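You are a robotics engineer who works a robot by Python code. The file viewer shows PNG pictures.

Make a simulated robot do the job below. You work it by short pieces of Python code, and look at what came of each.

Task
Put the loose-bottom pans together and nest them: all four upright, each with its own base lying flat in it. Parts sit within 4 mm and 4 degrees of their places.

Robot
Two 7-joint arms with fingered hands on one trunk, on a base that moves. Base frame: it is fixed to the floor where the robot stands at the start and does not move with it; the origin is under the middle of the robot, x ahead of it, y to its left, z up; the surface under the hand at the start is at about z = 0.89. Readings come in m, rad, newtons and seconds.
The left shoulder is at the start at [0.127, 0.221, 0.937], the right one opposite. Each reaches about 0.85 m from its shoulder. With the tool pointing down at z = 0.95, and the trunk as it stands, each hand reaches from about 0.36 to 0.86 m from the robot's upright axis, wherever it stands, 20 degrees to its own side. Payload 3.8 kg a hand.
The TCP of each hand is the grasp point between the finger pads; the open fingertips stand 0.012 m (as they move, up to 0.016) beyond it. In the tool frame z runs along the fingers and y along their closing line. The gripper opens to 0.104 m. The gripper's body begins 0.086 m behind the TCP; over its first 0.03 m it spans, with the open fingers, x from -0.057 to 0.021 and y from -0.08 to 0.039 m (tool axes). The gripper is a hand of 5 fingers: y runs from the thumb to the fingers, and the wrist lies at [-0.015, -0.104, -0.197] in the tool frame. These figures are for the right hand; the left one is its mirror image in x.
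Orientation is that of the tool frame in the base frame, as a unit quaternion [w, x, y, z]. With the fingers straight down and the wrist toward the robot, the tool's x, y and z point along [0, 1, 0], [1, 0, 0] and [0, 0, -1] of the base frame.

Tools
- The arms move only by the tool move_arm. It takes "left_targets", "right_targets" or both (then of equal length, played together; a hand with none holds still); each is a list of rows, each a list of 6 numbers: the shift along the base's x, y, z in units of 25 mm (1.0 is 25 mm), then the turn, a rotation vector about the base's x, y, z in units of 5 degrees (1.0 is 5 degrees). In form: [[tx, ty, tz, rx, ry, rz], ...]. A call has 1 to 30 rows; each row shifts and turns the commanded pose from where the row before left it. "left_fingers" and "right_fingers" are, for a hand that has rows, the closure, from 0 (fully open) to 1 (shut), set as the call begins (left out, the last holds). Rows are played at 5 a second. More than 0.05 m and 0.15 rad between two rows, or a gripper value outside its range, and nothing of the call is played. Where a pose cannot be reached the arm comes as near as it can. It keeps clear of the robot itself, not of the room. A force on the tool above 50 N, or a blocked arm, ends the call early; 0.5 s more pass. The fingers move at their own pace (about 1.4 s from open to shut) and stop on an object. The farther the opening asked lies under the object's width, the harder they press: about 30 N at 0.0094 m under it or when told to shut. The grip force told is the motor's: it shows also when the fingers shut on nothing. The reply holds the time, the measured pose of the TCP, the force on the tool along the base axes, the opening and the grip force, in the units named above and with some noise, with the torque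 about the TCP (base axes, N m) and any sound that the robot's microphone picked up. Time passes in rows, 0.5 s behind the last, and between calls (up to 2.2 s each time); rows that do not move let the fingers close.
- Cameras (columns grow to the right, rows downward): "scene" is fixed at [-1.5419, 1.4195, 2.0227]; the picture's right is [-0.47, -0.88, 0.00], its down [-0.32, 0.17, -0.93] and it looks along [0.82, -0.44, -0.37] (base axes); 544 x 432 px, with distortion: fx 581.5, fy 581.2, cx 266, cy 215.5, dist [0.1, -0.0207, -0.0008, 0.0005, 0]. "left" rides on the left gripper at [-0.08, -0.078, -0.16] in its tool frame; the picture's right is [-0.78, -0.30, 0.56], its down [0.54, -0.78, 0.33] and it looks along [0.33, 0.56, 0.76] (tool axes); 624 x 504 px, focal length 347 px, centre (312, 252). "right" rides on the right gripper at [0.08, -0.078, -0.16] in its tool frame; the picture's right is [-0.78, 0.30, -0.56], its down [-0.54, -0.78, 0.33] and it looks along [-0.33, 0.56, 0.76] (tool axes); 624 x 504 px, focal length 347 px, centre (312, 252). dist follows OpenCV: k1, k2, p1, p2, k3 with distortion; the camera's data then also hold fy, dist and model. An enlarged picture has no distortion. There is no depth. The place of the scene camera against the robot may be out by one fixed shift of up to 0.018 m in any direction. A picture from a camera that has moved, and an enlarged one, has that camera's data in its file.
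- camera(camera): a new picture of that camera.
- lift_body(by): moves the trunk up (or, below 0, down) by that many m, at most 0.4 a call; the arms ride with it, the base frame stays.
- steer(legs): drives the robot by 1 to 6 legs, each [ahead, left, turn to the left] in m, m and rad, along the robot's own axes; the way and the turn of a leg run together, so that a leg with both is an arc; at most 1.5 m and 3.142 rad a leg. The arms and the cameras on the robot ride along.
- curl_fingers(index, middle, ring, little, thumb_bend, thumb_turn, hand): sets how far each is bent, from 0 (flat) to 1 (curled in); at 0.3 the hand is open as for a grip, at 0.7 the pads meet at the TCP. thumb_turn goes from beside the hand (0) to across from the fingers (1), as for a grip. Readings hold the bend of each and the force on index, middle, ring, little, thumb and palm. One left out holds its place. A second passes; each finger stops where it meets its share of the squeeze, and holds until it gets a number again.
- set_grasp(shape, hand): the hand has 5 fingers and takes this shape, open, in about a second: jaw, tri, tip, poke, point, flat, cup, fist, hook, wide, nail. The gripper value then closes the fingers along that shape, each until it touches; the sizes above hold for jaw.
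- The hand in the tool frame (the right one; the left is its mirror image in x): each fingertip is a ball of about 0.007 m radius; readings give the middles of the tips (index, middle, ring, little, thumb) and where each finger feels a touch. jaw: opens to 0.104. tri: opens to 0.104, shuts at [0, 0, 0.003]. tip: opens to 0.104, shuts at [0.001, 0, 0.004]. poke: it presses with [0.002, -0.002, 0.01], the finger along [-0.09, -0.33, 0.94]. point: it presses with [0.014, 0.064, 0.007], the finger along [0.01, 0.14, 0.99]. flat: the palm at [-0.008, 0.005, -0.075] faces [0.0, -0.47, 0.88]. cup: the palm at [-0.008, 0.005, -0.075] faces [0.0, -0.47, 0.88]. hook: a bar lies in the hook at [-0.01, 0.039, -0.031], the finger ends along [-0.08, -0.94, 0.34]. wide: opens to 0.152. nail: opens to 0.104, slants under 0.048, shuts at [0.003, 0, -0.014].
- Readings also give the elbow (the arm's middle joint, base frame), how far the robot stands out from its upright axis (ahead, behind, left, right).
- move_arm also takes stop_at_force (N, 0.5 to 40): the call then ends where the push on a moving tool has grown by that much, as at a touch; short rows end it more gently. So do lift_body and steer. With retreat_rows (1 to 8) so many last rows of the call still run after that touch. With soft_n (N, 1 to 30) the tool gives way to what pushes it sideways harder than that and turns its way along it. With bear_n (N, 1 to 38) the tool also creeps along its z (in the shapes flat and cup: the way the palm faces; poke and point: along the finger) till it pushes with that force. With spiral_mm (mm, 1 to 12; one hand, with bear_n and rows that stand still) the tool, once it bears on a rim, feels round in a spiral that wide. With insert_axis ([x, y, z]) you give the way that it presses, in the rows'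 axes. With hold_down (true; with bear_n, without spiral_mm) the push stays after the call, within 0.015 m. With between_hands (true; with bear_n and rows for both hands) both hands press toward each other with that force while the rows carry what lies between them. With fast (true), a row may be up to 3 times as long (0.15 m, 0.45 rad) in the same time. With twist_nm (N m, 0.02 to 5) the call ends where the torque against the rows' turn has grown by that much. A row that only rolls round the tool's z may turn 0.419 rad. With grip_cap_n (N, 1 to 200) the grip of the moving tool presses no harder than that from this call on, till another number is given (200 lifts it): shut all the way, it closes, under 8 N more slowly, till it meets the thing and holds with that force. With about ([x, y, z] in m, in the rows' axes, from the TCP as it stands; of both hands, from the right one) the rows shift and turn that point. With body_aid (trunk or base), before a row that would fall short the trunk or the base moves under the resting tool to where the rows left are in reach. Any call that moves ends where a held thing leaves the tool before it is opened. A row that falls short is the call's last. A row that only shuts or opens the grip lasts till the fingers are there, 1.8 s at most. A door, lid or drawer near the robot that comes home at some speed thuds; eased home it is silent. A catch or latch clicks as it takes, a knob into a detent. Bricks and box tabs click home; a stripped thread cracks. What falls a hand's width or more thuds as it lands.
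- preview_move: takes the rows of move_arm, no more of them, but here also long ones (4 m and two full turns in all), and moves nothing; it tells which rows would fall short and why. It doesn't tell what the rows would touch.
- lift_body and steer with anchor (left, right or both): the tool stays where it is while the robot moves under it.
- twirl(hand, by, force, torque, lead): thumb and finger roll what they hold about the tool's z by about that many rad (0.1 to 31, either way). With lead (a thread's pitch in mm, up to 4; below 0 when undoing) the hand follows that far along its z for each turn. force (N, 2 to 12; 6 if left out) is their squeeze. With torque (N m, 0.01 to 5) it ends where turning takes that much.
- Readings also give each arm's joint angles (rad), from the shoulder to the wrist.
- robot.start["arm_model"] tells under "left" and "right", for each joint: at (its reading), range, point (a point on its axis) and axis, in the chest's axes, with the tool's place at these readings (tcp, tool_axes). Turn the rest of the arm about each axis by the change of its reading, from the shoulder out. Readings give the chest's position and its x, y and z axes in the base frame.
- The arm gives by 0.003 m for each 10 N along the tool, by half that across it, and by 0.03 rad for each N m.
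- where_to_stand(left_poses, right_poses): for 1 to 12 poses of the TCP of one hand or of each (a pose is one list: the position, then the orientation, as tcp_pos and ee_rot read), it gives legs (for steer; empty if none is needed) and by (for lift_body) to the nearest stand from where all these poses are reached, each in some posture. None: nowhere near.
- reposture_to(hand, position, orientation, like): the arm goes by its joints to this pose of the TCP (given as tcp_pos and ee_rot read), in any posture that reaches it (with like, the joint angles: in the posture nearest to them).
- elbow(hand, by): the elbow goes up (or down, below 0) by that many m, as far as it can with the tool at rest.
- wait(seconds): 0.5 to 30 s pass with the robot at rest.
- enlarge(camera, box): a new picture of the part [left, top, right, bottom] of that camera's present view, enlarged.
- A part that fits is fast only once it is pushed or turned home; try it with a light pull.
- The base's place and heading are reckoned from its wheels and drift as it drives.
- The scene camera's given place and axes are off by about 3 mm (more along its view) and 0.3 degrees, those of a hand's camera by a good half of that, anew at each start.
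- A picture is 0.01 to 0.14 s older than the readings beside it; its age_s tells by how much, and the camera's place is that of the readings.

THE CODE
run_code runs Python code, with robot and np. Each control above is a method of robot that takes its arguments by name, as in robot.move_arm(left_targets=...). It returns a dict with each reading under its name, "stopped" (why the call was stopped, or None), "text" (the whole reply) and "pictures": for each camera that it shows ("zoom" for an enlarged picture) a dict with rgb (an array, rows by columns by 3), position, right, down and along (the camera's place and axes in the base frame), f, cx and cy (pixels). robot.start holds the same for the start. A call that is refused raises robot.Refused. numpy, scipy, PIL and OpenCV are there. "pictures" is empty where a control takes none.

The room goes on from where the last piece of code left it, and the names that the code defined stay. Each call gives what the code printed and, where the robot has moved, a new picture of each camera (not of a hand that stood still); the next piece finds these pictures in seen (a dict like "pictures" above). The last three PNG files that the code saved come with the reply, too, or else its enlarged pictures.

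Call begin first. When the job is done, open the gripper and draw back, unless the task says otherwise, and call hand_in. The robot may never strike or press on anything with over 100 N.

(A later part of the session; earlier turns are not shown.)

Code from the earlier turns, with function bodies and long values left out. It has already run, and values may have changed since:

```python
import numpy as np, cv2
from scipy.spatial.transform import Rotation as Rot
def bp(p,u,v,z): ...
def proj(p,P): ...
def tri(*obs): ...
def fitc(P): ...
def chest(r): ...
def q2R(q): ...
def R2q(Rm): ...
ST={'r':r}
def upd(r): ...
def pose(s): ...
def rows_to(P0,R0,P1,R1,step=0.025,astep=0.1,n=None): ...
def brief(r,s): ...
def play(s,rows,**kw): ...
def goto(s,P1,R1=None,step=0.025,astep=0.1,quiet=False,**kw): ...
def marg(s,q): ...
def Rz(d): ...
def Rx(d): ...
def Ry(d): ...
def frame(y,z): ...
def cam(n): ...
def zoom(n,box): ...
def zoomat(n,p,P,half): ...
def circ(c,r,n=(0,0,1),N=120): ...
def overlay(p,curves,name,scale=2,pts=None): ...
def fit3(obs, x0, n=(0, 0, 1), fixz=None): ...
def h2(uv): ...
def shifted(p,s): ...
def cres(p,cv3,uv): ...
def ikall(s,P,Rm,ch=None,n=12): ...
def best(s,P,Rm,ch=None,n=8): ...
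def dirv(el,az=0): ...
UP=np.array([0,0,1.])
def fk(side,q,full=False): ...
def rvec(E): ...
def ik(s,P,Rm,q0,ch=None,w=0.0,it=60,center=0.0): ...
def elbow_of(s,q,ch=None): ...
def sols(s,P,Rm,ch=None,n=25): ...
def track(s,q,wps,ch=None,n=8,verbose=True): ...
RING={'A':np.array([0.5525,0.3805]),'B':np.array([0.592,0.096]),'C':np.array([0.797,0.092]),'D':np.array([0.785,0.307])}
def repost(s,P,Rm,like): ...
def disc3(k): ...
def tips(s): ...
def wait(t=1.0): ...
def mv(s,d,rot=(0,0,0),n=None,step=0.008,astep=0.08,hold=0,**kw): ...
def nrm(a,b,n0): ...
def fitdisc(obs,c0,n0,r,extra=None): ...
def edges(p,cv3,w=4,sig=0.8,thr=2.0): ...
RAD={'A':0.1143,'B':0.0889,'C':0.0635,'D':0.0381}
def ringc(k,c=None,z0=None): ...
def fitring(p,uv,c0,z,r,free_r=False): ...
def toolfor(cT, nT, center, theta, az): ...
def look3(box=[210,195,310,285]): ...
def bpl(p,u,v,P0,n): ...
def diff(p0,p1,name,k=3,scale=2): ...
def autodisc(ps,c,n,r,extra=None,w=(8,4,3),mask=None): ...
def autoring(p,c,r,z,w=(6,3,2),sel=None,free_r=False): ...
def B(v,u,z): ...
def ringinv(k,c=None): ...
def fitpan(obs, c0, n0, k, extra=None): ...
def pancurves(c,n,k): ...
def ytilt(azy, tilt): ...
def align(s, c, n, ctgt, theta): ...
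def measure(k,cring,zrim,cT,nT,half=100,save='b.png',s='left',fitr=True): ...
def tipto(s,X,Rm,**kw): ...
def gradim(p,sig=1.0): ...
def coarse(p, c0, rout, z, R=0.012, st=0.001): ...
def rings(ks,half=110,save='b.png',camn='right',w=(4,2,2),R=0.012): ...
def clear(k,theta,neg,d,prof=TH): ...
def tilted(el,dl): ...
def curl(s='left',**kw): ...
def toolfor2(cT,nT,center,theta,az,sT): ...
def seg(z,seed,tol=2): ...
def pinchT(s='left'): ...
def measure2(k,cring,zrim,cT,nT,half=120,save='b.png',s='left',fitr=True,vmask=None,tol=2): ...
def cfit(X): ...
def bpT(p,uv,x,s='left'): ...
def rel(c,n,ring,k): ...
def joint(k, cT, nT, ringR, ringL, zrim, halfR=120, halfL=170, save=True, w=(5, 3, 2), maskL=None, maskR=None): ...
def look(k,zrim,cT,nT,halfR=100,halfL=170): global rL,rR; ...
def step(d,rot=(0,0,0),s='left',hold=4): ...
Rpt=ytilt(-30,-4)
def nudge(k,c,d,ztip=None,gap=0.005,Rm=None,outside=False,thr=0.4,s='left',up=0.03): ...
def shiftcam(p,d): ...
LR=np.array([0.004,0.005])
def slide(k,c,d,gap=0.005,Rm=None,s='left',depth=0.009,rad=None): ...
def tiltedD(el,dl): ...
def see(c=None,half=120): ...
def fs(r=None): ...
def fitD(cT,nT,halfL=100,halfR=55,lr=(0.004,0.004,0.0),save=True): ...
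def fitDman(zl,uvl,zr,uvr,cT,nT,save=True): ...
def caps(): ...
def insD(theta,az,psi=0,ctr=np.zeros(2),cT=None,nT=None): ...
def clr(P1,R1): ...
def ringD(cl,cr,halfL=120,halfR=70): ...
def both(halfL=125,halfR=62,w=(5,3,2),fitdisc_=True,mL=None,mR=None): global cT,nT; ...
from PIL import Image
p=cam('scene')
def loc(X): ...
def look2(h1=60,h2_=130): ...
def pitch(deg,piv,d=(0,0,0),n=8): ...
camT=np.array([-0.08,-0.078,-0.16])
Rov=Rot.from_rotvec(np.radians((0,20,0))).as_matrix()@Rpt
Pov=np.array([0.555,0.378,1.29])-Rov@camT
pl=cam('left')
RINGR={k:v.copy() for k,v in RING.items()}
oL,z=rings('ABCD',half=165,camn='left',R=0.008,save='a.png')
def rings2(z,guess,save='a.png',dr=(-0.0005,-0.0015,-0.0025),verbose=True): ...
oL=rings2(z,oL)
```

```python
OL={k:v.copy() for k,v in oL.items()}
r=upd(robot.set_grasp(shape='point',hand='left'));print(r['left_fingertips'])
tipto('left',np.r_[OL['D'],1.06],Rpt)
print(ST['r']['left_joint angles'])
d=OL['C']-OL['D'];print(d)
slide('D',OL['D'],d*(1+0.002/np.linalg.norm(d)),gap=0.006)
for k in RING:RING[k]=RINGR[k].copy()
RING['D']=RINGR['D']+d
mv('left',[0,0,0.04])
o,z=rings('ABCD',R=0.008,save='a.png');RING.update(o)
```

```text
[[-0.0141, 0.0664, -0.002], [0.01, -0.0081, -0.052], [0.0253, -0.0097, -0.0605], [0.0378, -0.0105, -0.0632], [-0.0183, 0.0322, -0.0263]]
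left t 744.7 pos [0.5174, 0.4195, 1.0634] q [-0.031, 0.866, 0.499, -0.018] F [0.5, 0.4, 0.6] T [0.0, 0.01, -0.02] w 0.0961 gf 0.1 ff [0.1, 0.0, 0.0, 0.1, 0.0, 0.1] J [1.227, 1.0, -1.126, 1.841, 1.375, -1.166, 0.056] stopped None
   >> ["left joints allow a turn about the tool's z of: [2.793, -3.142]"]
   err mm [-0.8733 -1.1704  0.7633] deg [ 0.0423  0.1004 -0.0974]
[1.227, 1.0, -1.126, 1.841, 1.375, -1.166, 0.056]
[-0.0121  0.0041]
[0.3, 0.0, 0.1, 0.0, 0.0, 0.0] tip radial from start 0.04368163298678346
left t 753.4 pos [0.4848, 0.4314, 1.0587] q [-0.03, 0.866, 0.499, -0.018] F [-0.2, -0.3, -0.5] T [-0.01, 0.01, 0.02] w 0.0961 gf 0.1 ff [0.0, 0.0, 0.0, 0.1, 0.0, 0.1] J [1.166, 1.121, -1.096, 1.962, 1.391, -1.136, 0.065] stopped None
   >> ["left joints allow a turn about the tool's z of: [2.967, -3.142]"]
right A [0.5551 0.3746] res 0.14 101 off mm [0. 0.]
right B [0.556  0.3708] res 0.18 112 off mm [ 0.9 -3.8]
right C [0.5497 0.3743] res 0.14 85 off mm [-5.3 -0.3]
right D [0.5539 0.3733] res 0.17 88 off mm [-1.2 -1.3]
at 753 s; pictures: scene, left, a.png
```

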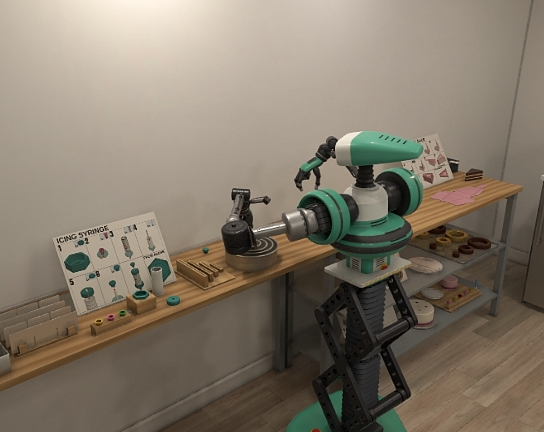

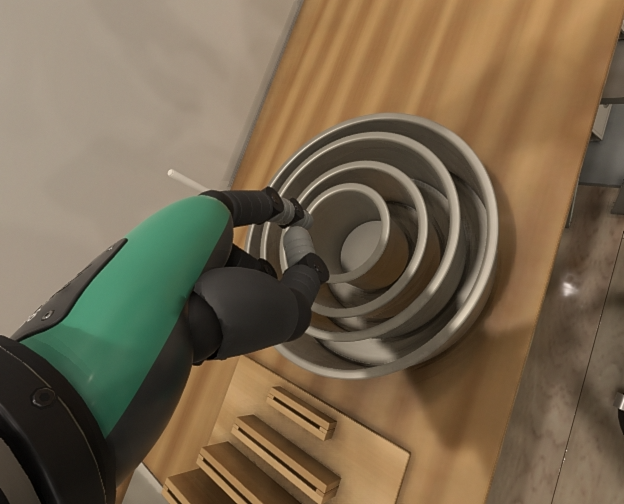

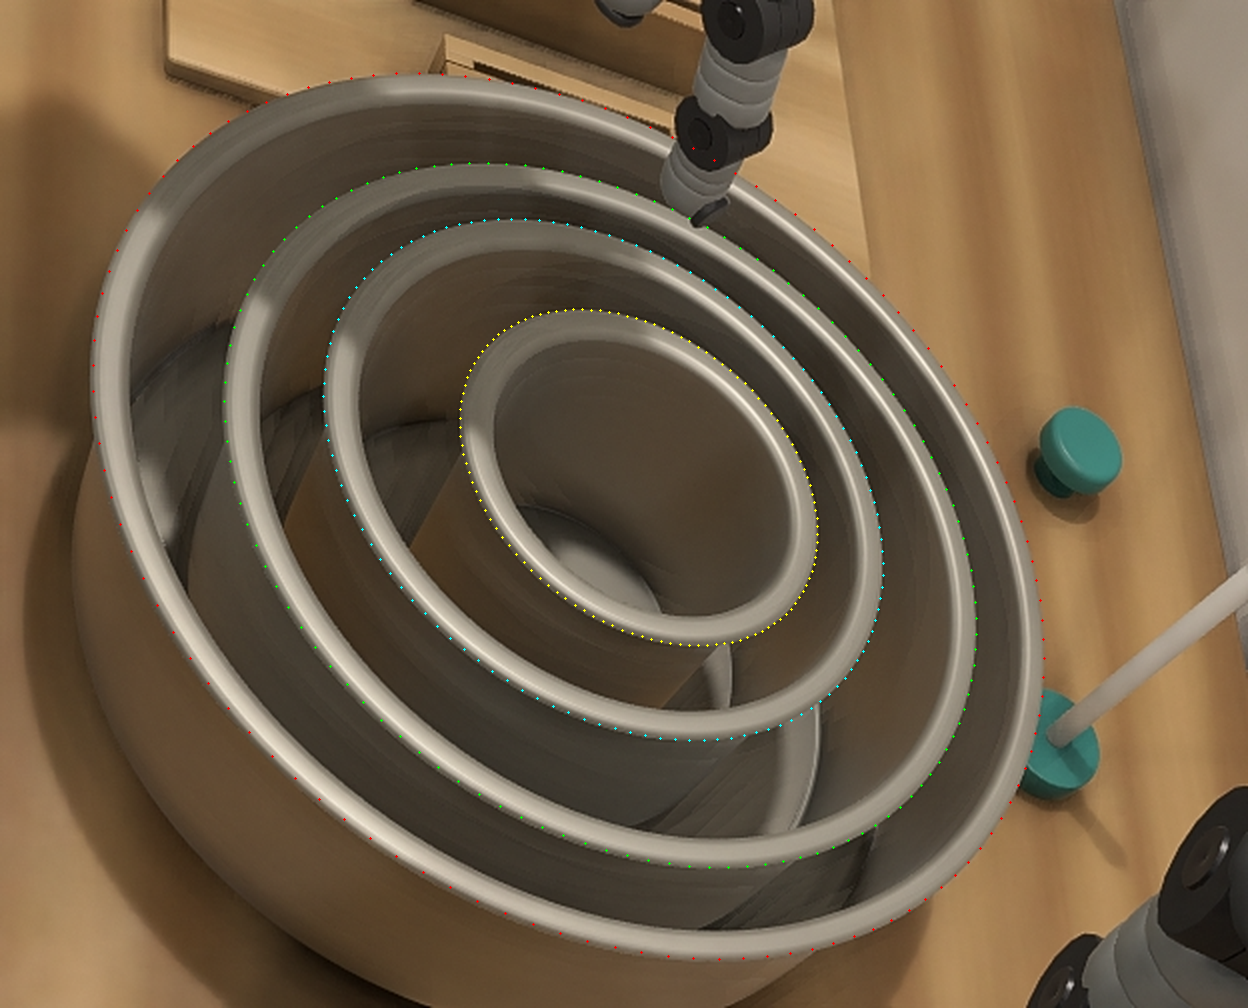

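```python
BIAS={'A':np.array([0,0.]),'B':np.array([0.0004,0.0008]),'C':np.array([0.0007,0.0014]),'D':np.array([0.0009,0.0014])}
LRA=OL['A']-RINGR['A'];print(LRA)
def cur():return {k:RING[k]+BIAS[k]+LRA for k in 'ABCD'}
def meas(pred={},save='a.png'):
    for k,v in pred.items():RING[k]=RING[k]+v
    o,z=rings('ABCD',R=0.007,save=save);RING.update(o);c=cur()
    print({k:np.round((c[k]-c['A'])*1000,1).tolist() for k in 'BCD'},'A',c['A']);return c
c=cur();d=np.array([-0.005,0.0028])
slide('D',c['D'],d,gap=0.008,rad=0.0355)
mv('left',[0,0,0.04])
c=meas({'D':d})
```

```text
[0.0045 0.0044]
[0.3, 0.0, 0.0, 0.0, 0.1, 0.0] tip radial from start 0.041928181784636934
left t 761.5 pos [0.4789, 0.442, 1.0578] q [-0.029, 0.864, 0.503, -0.016] F [-0.7, -0.3, -0.3] T [-0.01, -0.01, 0.04] w 0.0961 gf 0.1 ff [0.0, 0.1, 0.0, 0.0, 0.1, 0.1] J [1.155, 1.162, -1.089, 1.979, 1.408, -1.117, 0.052] stopped None
   >> ["left joints allow a turn about the tool's z of: [2.967, -3.142]"]
right A [0.555  0.3747] res 0.15 106 off mm [0. 0.]
right B [0.5559 0.3709] res 0.23 117 off mm [ 0.9 -3.8]
right C [0.5484 0.375 ] res 0.16 86 off mm [-6.6  0.3]
right D [0.5463 0.3784] res 0.24 89 off mm [-8.7  3.6]
{'B': [1.3, -3.0], 'C': [-5.9, 1.7], 'D': [-7.8, 5.0]} A [0.5596 0.3791]
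at 762 s; pictures: scene, left, a.png
```

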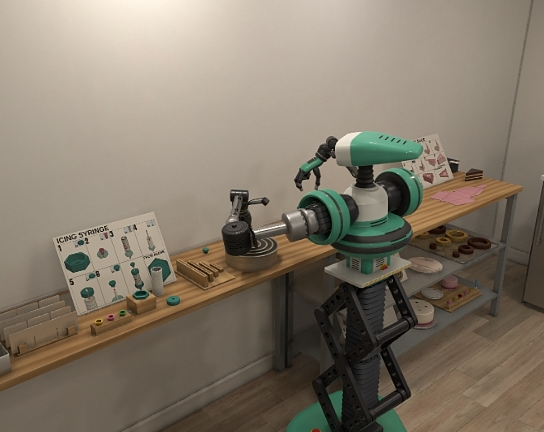

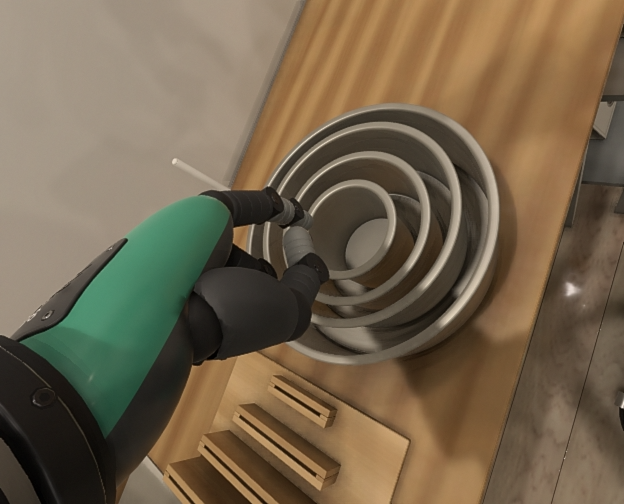

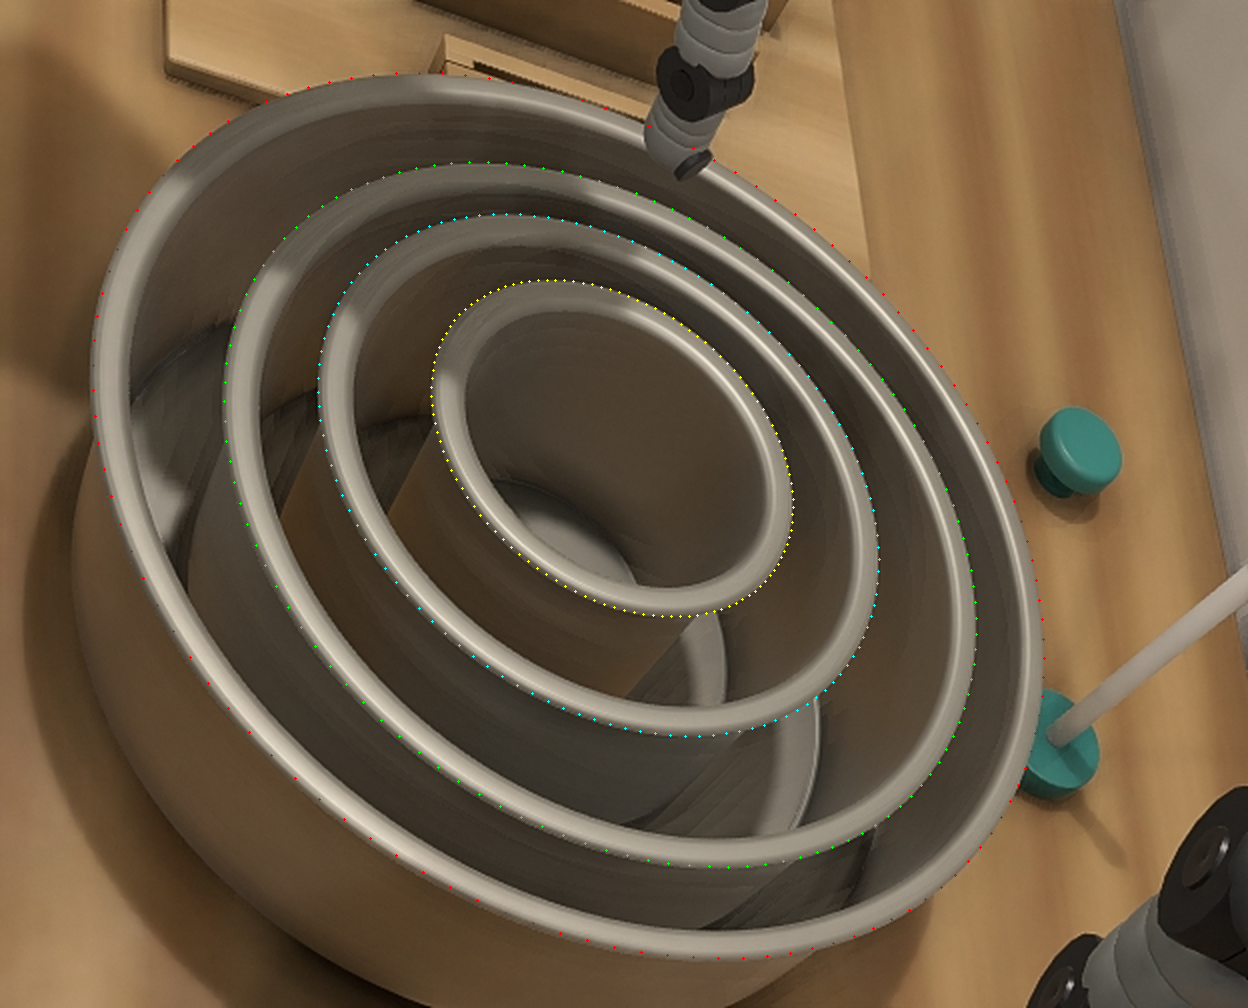

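```python
d=c['B']-c['C'];print(d)
nudge('C',c['C'],d,gap=0.004,thr=0.3)
mv('left',[0,0,0.04])
c=meas({'C':d,'D':d})
```

```text
[ 0.0072 -0.0047]
contact after 4 mm True [0.4, 0.1, 0.1, 0.0, 0.1, 0.0] tip radial 0.05300251660960753
[0.8, 0.0, 0.0, 0.0, 0.0, 0.0]
left t 773.5 pos [0.5547, 0.3909, 1.0536] q [-0.031, 0.866, 0.498, -0.015] F [0.1, 0.7, -0.6] T [0.02, -0.03, -0.04] w 0.096 gf 0.0 ff [0.1, 0.0, 0.0, 0.0, 0.1, 0.0] J [1.248, 0.838, -1.155, 1.705, 1.306, -1.166, 0.073] stopped None
   >> ["left joints allow a turn about the tool's z of: [1.745, -3.142]"]
right A [0.555  0.3746] res 0.19 102 off mm [0. 0.]
right B [0.5573 0.3701] res 0.24 114 off mm [ 2.3 -4.6]
right C [0.5555 0.3708] res 0.15 93 off mm [ 0.5 -3.9]
right D [0.5532 0.3744] res 0.14 98 off mm [-1.9 -0.2]
{'B': [2.7, -3.8], 'C': [1.2, -2.5], 'D': [-1.0, 1.2]} A [0.5596 0.379 ]
at 774 s; pictures: scene, left, a.png
```

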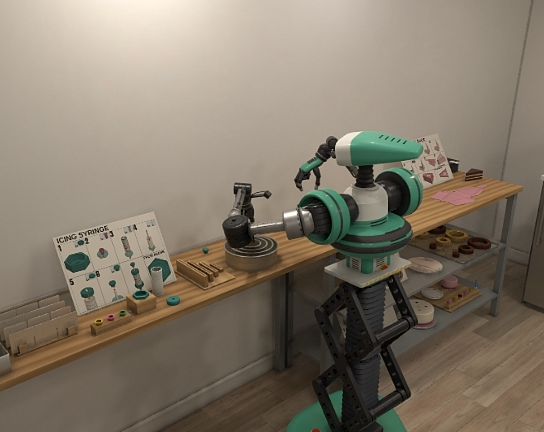

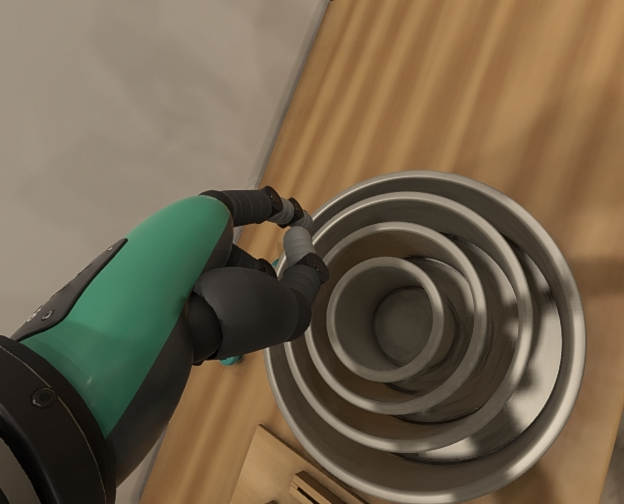

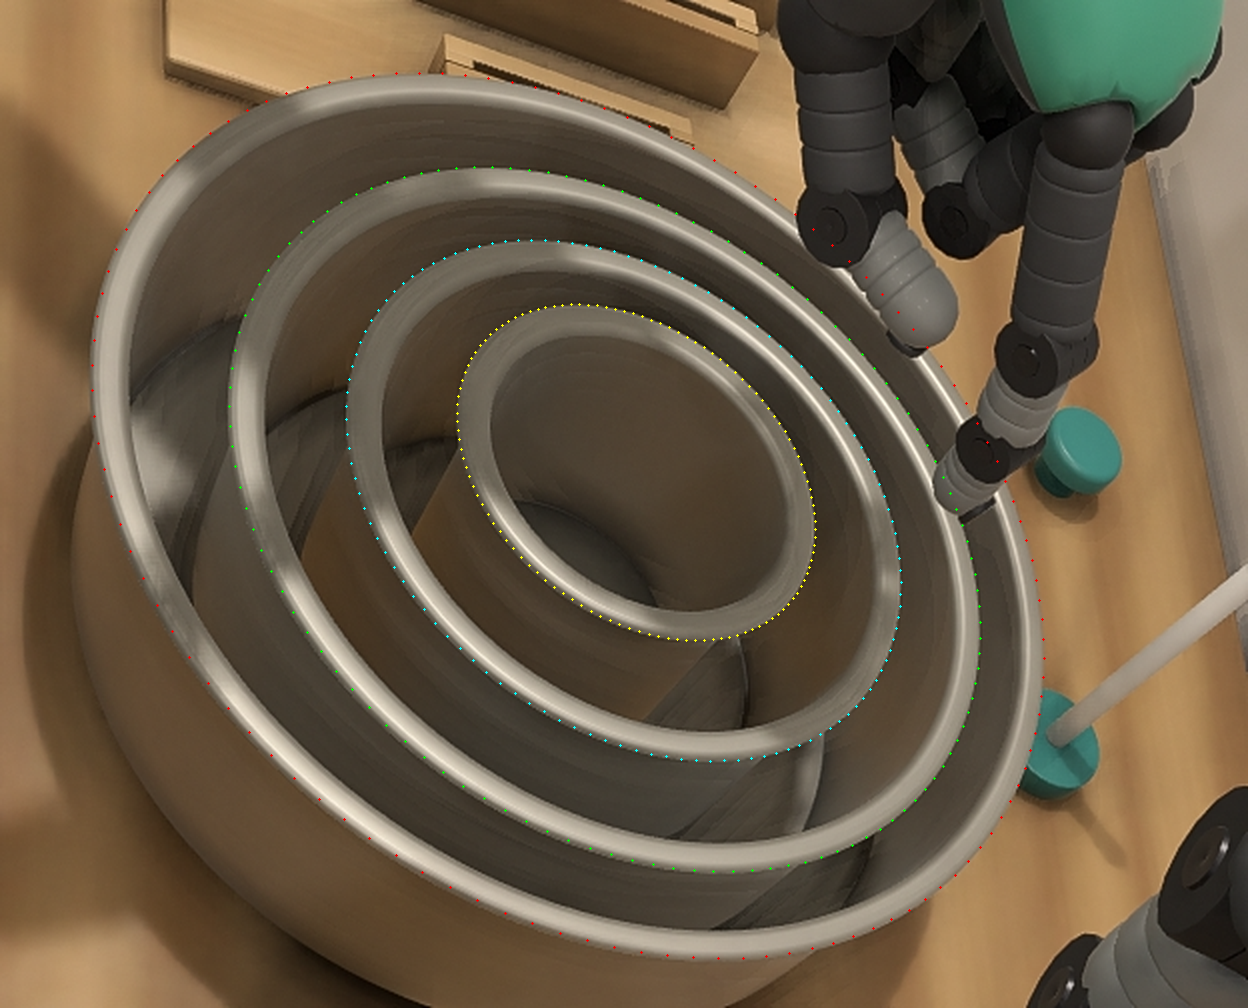

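```python
d=c['A']-c['B'];print(d);h=np.r_[d/np.linalg.norm(d),0]
X=np.r_[c['B'],0]+h*0.0822
tipto('left',X+UP*1.0,Rpt,step=0.015,quiet=True)
r=tipto('left',X+UP*0.984,Rpt,step=0.006,quiet=True)
for i in range(6):
    r=step([0,0,-0.003],hold=1)
    print('   tip',(tips('left')[0]-np.r_[c['B'],0])@h,tips('left')[0][2])
    if max(r['left_finger forces'])>0.8:break
p=cam('right');z=zoomat('right',p,tips('left')[0],52);Image.fromarray(z['rgb']).save('b.png')
```

```text
[-0.0027  0.0038]
Traceback (most recent call last):
  File "code180", line 6, in <module>
    r=step([0,0,-0.003],hold=1)
  File "code113", line 4, in step
    print(r[s+'_tcp_pos'],'meanF',r[s+'_mean force'],'ff',r[s+'_finger forces'],r['stopped']);return r
                                  ~^^^^^^^^^^^^^^^^^
KeyError: 'left_mean force'
at 778 s; pictures: scene, left
```

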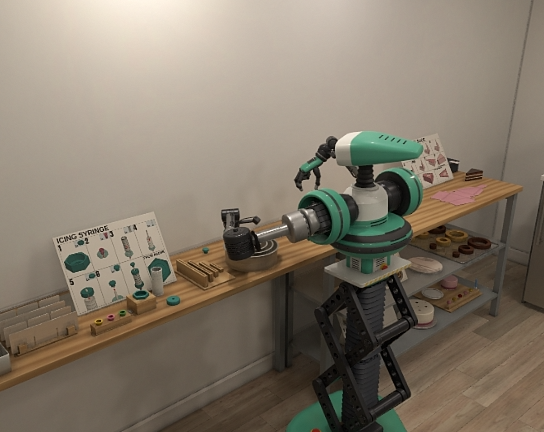

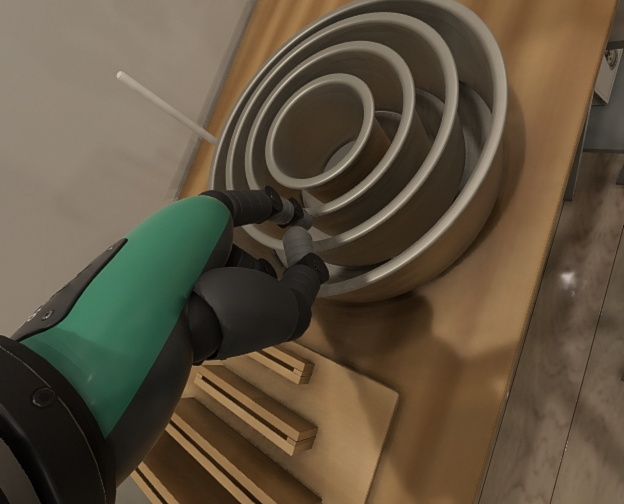

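```python
for i in range(5):
    if max(ST['r']['left_finger forces'])>0.8:break
    r=step([0,0,-0.003],hold=2)
    print('   tip',(tips('left')[0]-np.r_[c['B'],0])@h,tips('left')[0][2])
p=cam('right');z=zoomat('right',p,tips('left')[0],52);Image.fromarray(z['rgb']).save('b.png')
```

```text
[0.4694, 0.4848, 0.9833] meanF [-0.12, 0.22, 0.02] ff [0.0, 0.1, 0.0, 0.0, 0.0, 0.0] None
   tip 0.08191813383017162 0.9786604722715561
[0.4697, 0.4848, 0.9805] meanF [0.0, 0.34, 0.58] ff [0.6, 0.1, 0.0, 0.0, 0.0, 0.0] None
   tip 0.08102775077287236 0.9760207671445952
[0.4688, 0.4836, 0.9772] meanF [-0.27, 0.93, 0.01] ff [0.7, 0.0, 0.0, 0.0, 0.0, 0.0] None
   tip 0.08028024530346818 0.9733469299413026
[0.4681, 0.485, 0.9734] meanF [-0.16, 0.98, 0.09] ff [0.8, 0.0, 0.1, 0.1, 0.1, 0.0] None
   tip 0.08000168575023918 0.9678960297253286
[0.4687, 0.484, 0.9702] meanF [0.01, -0.11, 0.11] ff [0.0, 0.0, 0.0, 0.0, 0.0, 0.1] None
   tip 0.08133872680962938 0.965540925310348
at 782 s; pictures: scene, left, b.png
```

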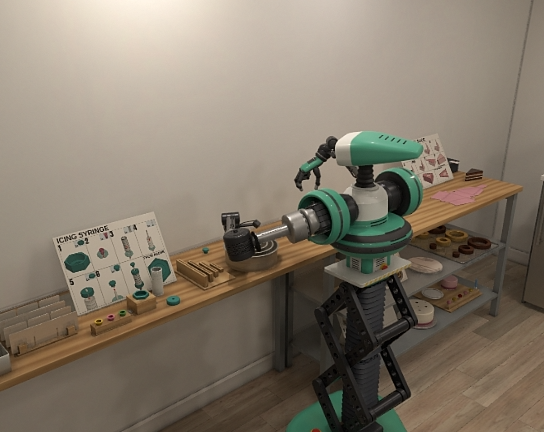

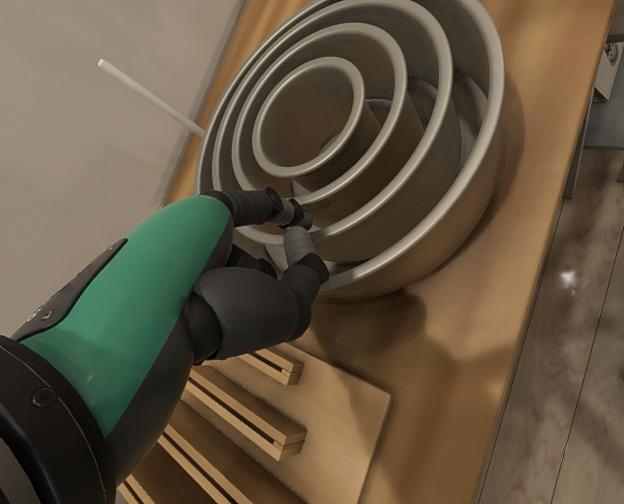

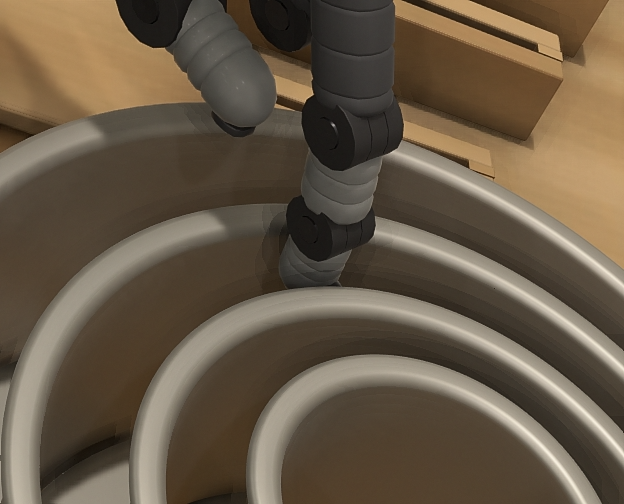

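```python
c=meas()
def push(h,L,thr=0.35,maxn=8):
    hit=False
    for i in range(maxn):
        r=play('left',[list(map(float,np.r_[h*0.001/0.025,0,0,0])),[0]*6])
        if r['left_finger forces'][0]>thr:hit=True;break
    print('contact after',i+1,hit,r['left_finger forces'])
    if hit and L>0:
        n=max(1,int(L/0.001));r=play('left',[list(map(float,np.r_[h*L/n/0.025,0,0,0]))]*n+[[0]*6]);print(r['left_finger forces'])
d=c['A']-c['B'];push(h,0.002)
c=meas({k:h[:2]*0.002 for k in 'BCD'})
```

```text
right A [0.5552 0.3746] res 0.14 107 off mm [0. 0.]
right B [0.5575 0.3698] res 0.25 111 off mm [ 2.3 -4.8]
right C [0.5567 0.3692] res 0.27 97 off mm [ 1.6 -5.4]
right D [0.5541 0.3727] res 0.19 86 off mm [-1.1 -1.9]
{'B': [2.7, -4.0], 'C': [2.3, -4.0], 'D': [-0.2, -0.5]} A [0.5597 0.379 ]
contact after 4 True [1.0, 0.0, 0.0, 0.0, 0.1, 0.0]
[1.6, 0.0, 0.0, 0.0, 0.0, 0.0]
right A [0.5551 0.3747] res 0.14 105 off mm [0. 0.]
right B [0.5574 0.3699] res 0.25 110 off mm [ 2.3 -4.8]
right C [0.5567 0.3694] res 0.26 107 off mm [ 1.5 -5.3]
right D [0.554  0.3728] res 0.24 91 off mm [-1.1 -1.9]
{'B': [2.7, -4.0], 'C': [2.2, -3.9], 'D': [-0.2, -0.5]} A [0.5597 0.3791]
at 785 s; pictures: scene, left, a.png
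```

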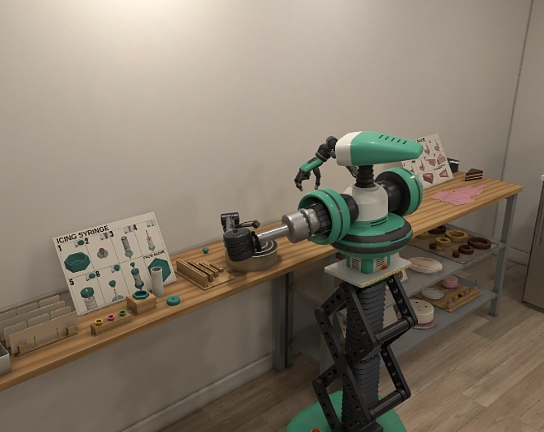

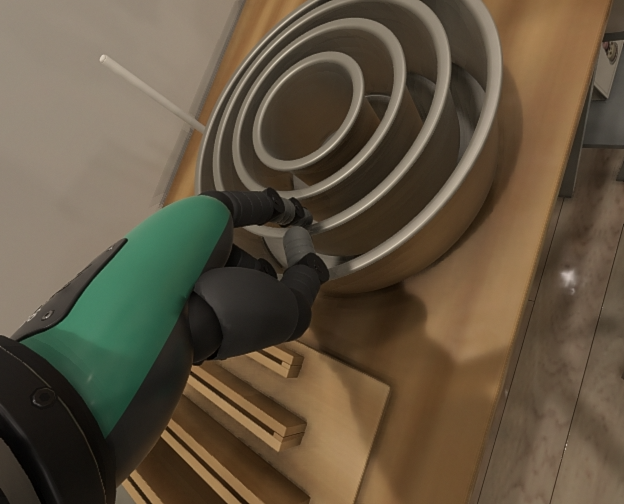

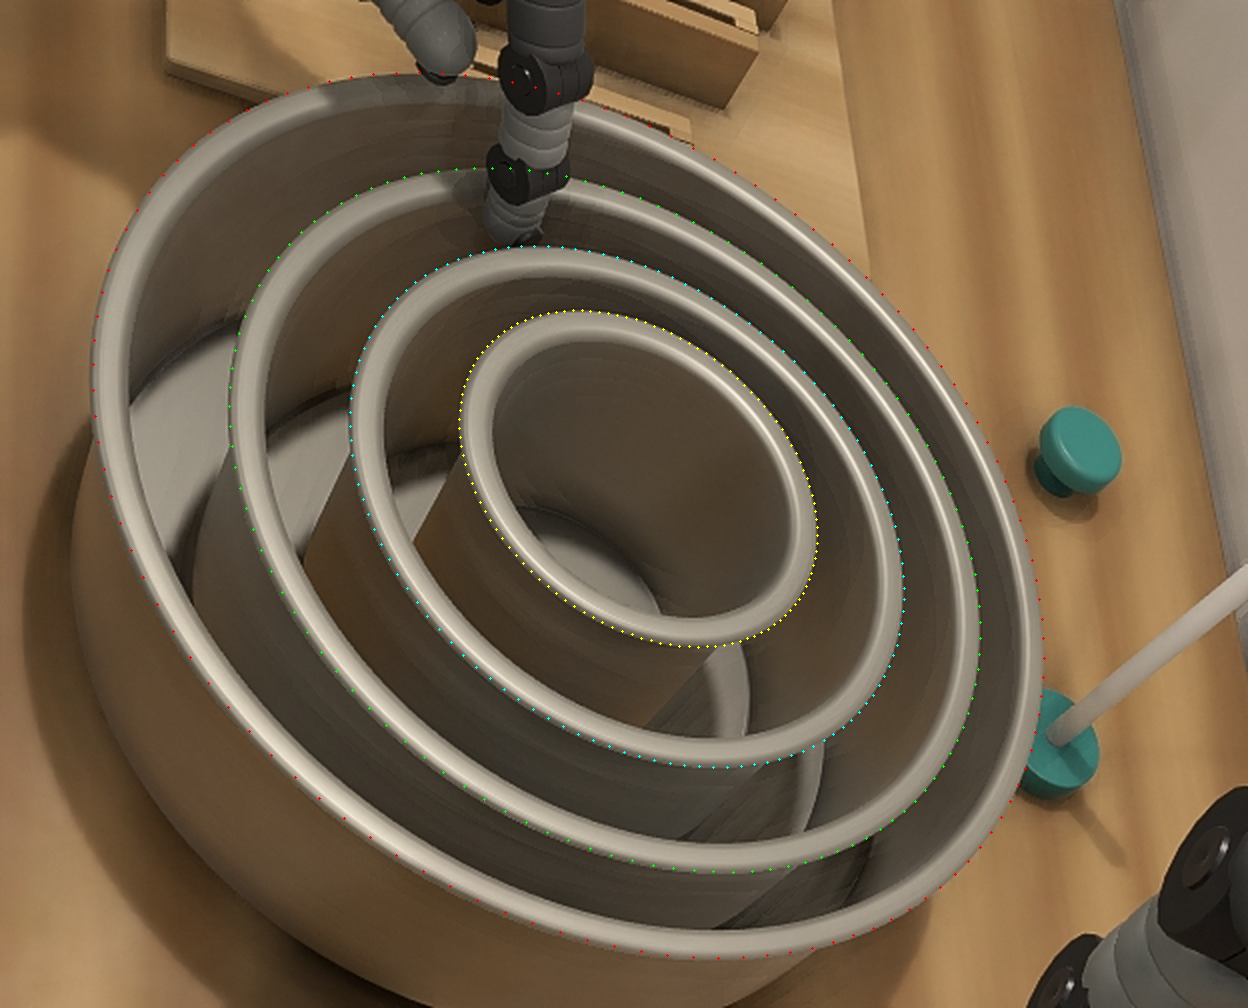

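```python
import io,contextlib
def qmeas(pred={},save='a.png'):
    with contextlib.redirect_stdout(io.StringIO()):c=meas(pred,save)
    print({k:np.round((c[k]-c['A'])*1000,1).tolist() for k in 'BCD'},'A',c['A']);return c
for i in range(5):
    r=play('left',[list(map(float,np.r_[h*0.0015/0.025,0,0,0])),[0]*6]);print(r['left_finger forces'])
    c=qmeas()
    if (c['A']-c['B'])@h[:2]<0.0008 or r['left_finger forces'][0]>4:break
```

```text
[2.1, 0.0, 0.0, 0.0, 0.1, 0.0]
{'B': [1.0, -1.7], 'C': [0.7, -2.0], 'D': [-1.8, 1.6]} A [0.5594 0.3794]
[1.7, 0.0, 0.0, 0.1, 0.1, 0.0]
{'B': [0.6, -0.9], 'C': [0.2, -1.2], 'D': [-2.2, 2.3]} A [0.5592 0.3796]
[1.8, 0.1, 0.0, 0.1, 0.1, 0.0]
{'B': [-0.0, 0.5], 'C': [-0.2, 0.3], 'D': [-2.4, 3.8]} A [0.5586 0.3832]
at 787 s; pictures: scene, left, a.png
```

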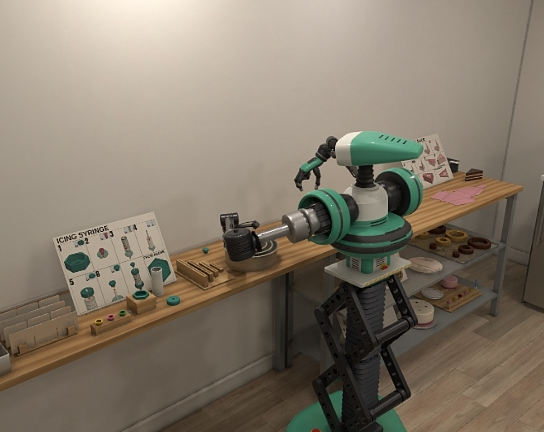

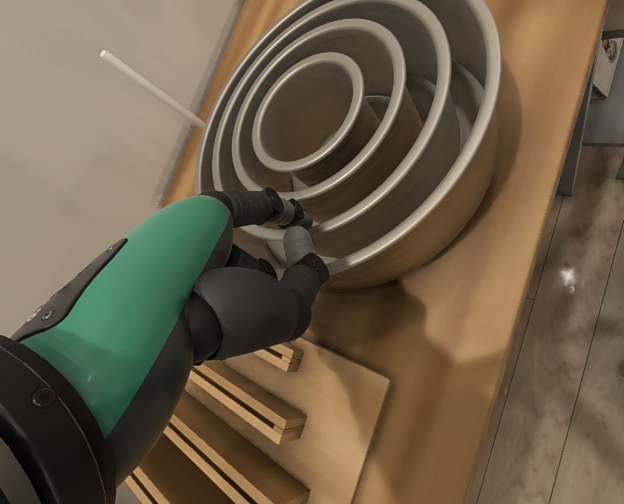

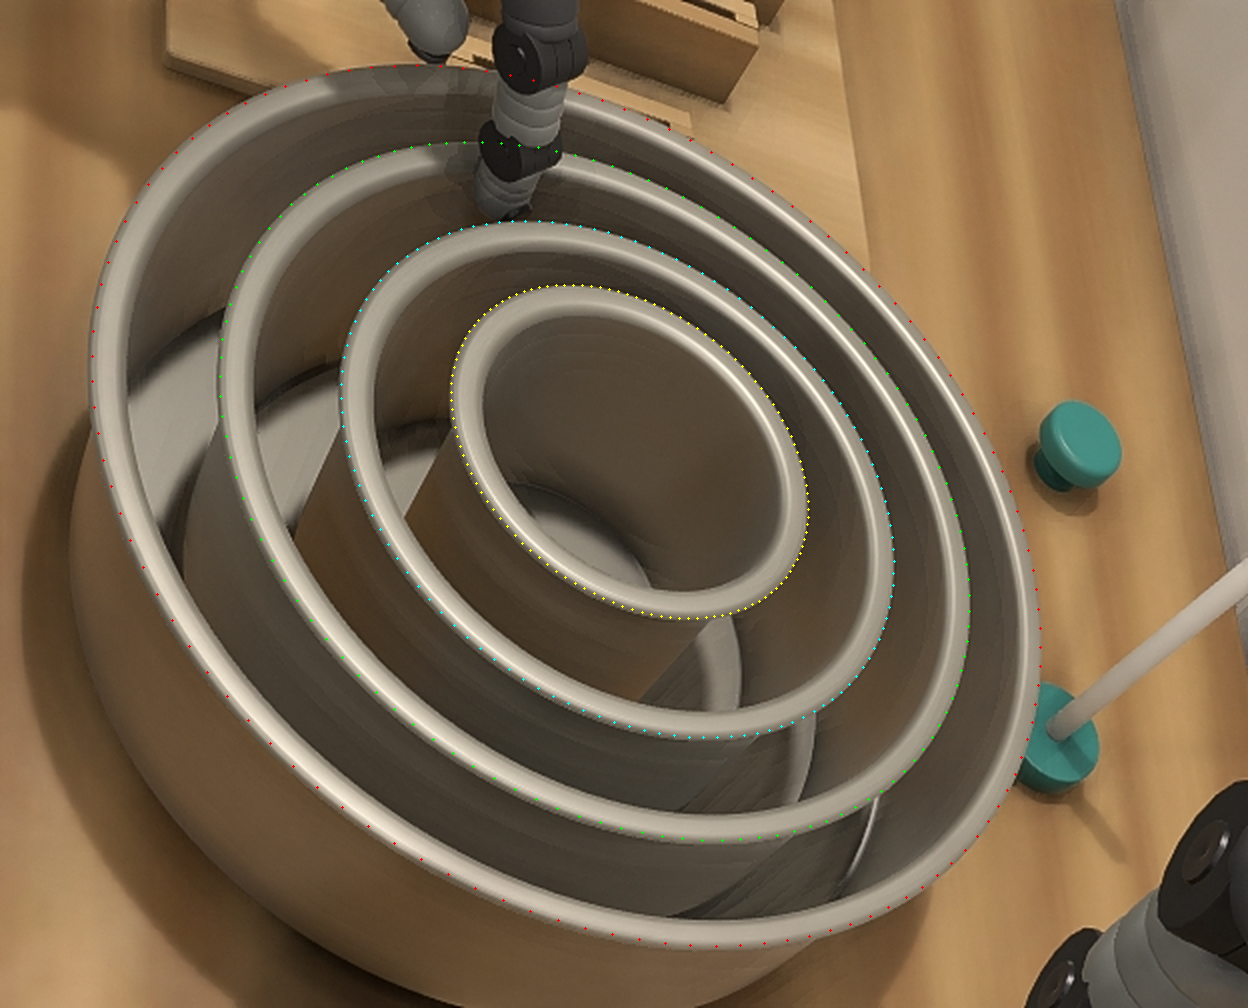

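```python
r=play('left',[list(map(float,np.r_[-h*0.0015/0.025,0,0,0]))]*2+[[0]*6]);print(r['left_finger forces'])
r=play('left',[[0,0,0.16,0,0,0]]*5+[[0,0,0.4,0,0,0]]*5);print(r['left_finger forces'])
c=qmeas();c=qmeas()
```

```text
[0.6, 0.0, 0.0, 0.1, 0.0, 0.0]
[0.0, 0.1, 0.0, 0.1, 0.1, 0.2]
{'B': [0.3, 0.2], 'C': [0.2, 0.1], 'D': [-2.0, 3.5]} A [0.5584 0.3835]
{'B': [0.3, 0.2], 'C': [0.2, 0.1], 'D': [-2.0, 3.5]} A [0.5584 0.3835]
at 791 s; pictures: scene, left, a.png
```

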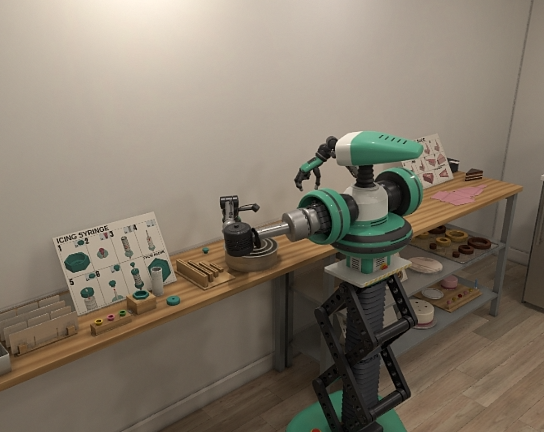

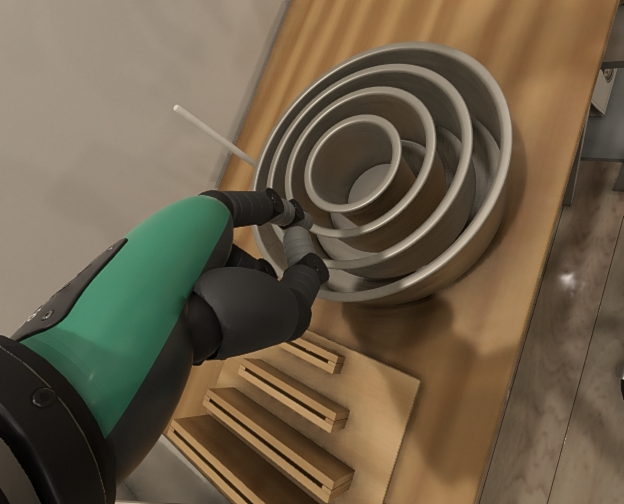

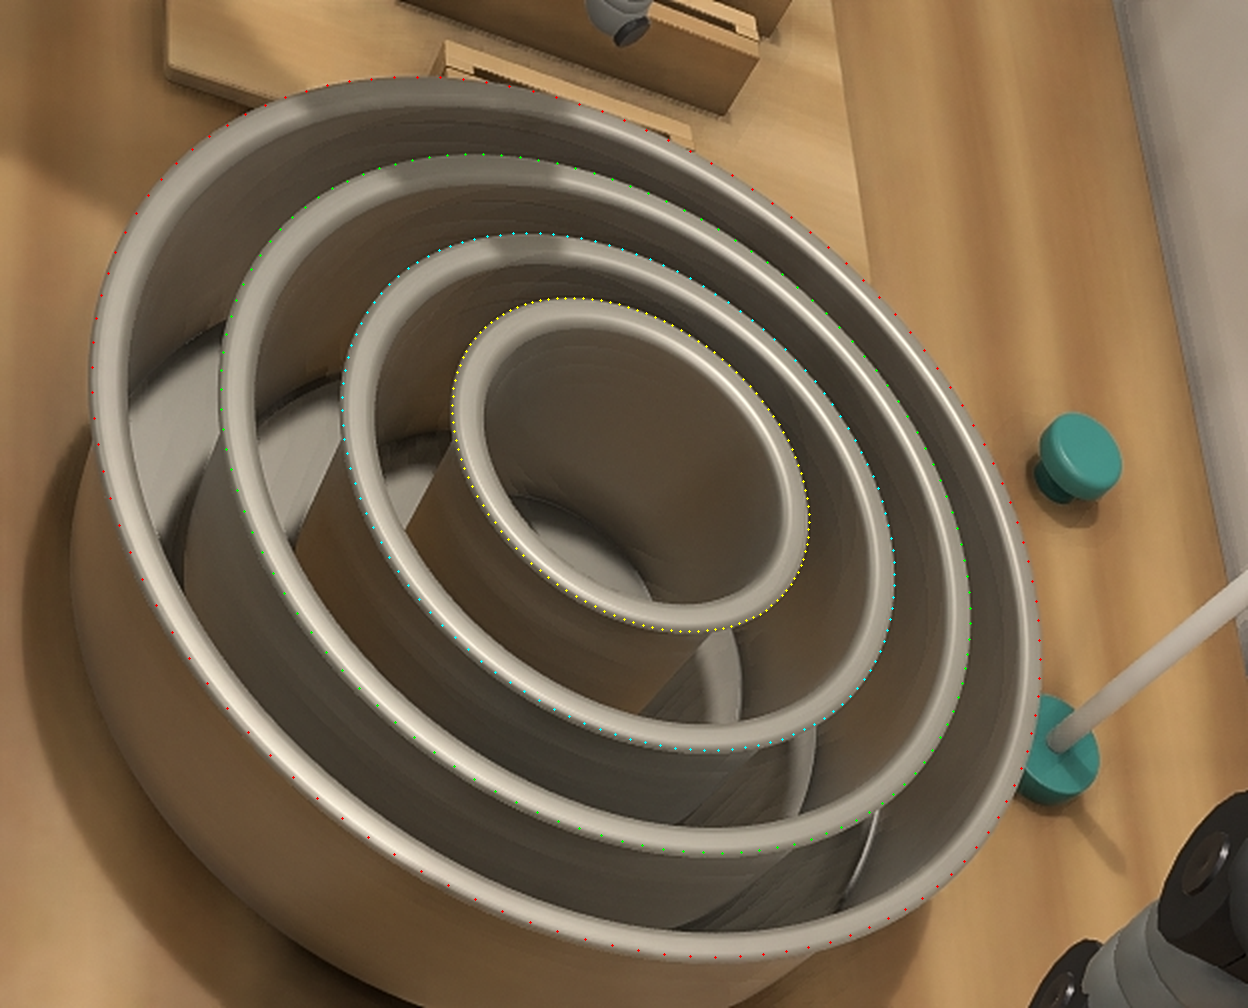

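```python
d=c['A']-c['D'];h=np.r_[d/np.linalg.norm(d),0];print(d)
X=np.r_[c['D'],0]+h*0.020
tipto('left',X+UP*1.01,Rpt,step=0.015,quiet=True)
r=tipto('left',X+UP*0.9685,Rpt,step=0.006,quiet=True,stop_at_force=3);print(r['stopped'],r['left_finger forces'])
r=play('left',[list(map(float,np.r_[h*0.002/0.025,0,0,0]))]*2+[[0]*6])
for i in range(14):
    r=play('left',[list(map(float,np.r_[h*0.001/0.025,0,0,0])),[0]*6]);print(i,r['left_finger forces'],end=' ')
    c=qmeas()
    if ((c['A']+c['C'])/2-c['D'])@h[:2]<0.0007 or r['left_finger forces'][0]>2:break
```

```text
[ 0.002  -0.0035]
None [0.0, 0.0, 0.0, 0.0, 0.1, 0.1]
0 [0.0, 0.0, 0.0, 0.0, 0.0, 0.0] {'B': [0.3, 0.3], 'C': [0.3, 0.2], 'D': [-2.0, 4.1]} A [0.5582 0.3834]
1 [0.0, 0.0, 0.0, 0.1, 0.0, 0.1] {'B': [0.3, 0.3], 'C': [0.3, 0.3], 'D': [-1.9, 4.2]} A [0.5581 0.3833]
2 [0.1, 0.0, 0.0, 0.1, 0.0, 0.0] {'B': [0.3, 0.3], 'C': [0.2, 0.3], 'D': [-2.0, 4.1]} A [0.5582 0.3834]
3 [0.0, 0.1, 0.0, 0.0, 0.0, 0.0] {'B': [0.4, 1.3], 'C': [0.3, 0.3], 'D': [-1.8, 4.1]} A [0.5581 0.3834]
4 [0.0, 0.0, 0.0, 0.0, 0.0, 0.0] {'B': [0.3, 1.3], 'C': [0.3, 0.2], 'D': [-2.0, 4.0]} A [0.5582 0.3834]
5 [0.0, 0.0, 0.0, 0.0, 0.0, 0.1] {'B': [0.3, 0.3], 'C': [0.2, 0.2], 'D': [-1.9, 4.1]} A [0.5582 0.3834]
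6 [0.0, 0.1, 0.1, 0.0, 0.0, 0.0] {'B': [0.3, 0.3], 'C': [0.3, 0.3], 'D': [-1.9, 4.1]} A [0.5581 0.3833]
7 [0.0, 0.1, 0.0, 0.0, 0.0, 0.0] {'B': [0.4, 0.4], 'C': [0.3, 0.3], 'D': [-1.7, 4.0]} A [0.5581 0.3834]
8 [0.3, 0.0, 0.1, 0.0, 0.0, 0.1] {'B': [0.3, 0.3], 'C': [0.3, 0.2], 'D': [-1.4, 3.4]} A [0.5581 0.3834]
9 [0.3, 0.0, 0.0, 0.0, 0.0, 0.0] {'B': [0.3, 0.3], 'C': [0.4, 0.1], 'D': [-1.2, 3.1]} A [0.5581 0.3833]
10 [0.1, 0.0, 0.0, 0.0, 0.0, 0.0] {'B': [0.3, 0.2], 'C': [0.7, -0.6], 'D': [0.4, 1.1]} A [0.5582 0.3834]
11 [0.3, 0.1, 0.0, 0.1, 0.0, 0.1] {'B': [0.3, 0.3], 'C': [0.8, -0.4], 'D': [0.7, 0.8]} A [0.5582 0.3833]
12 [0.3, 0.1, 0.0, 0.0, 0.0, 0.1] {'B': [0.3, 0.3], 'C': [0.9, -0.8], 'D': [1.4, -0.1]} A [0.5583 0.3833]
at 804 s; pictures: scene, left, a.png
```

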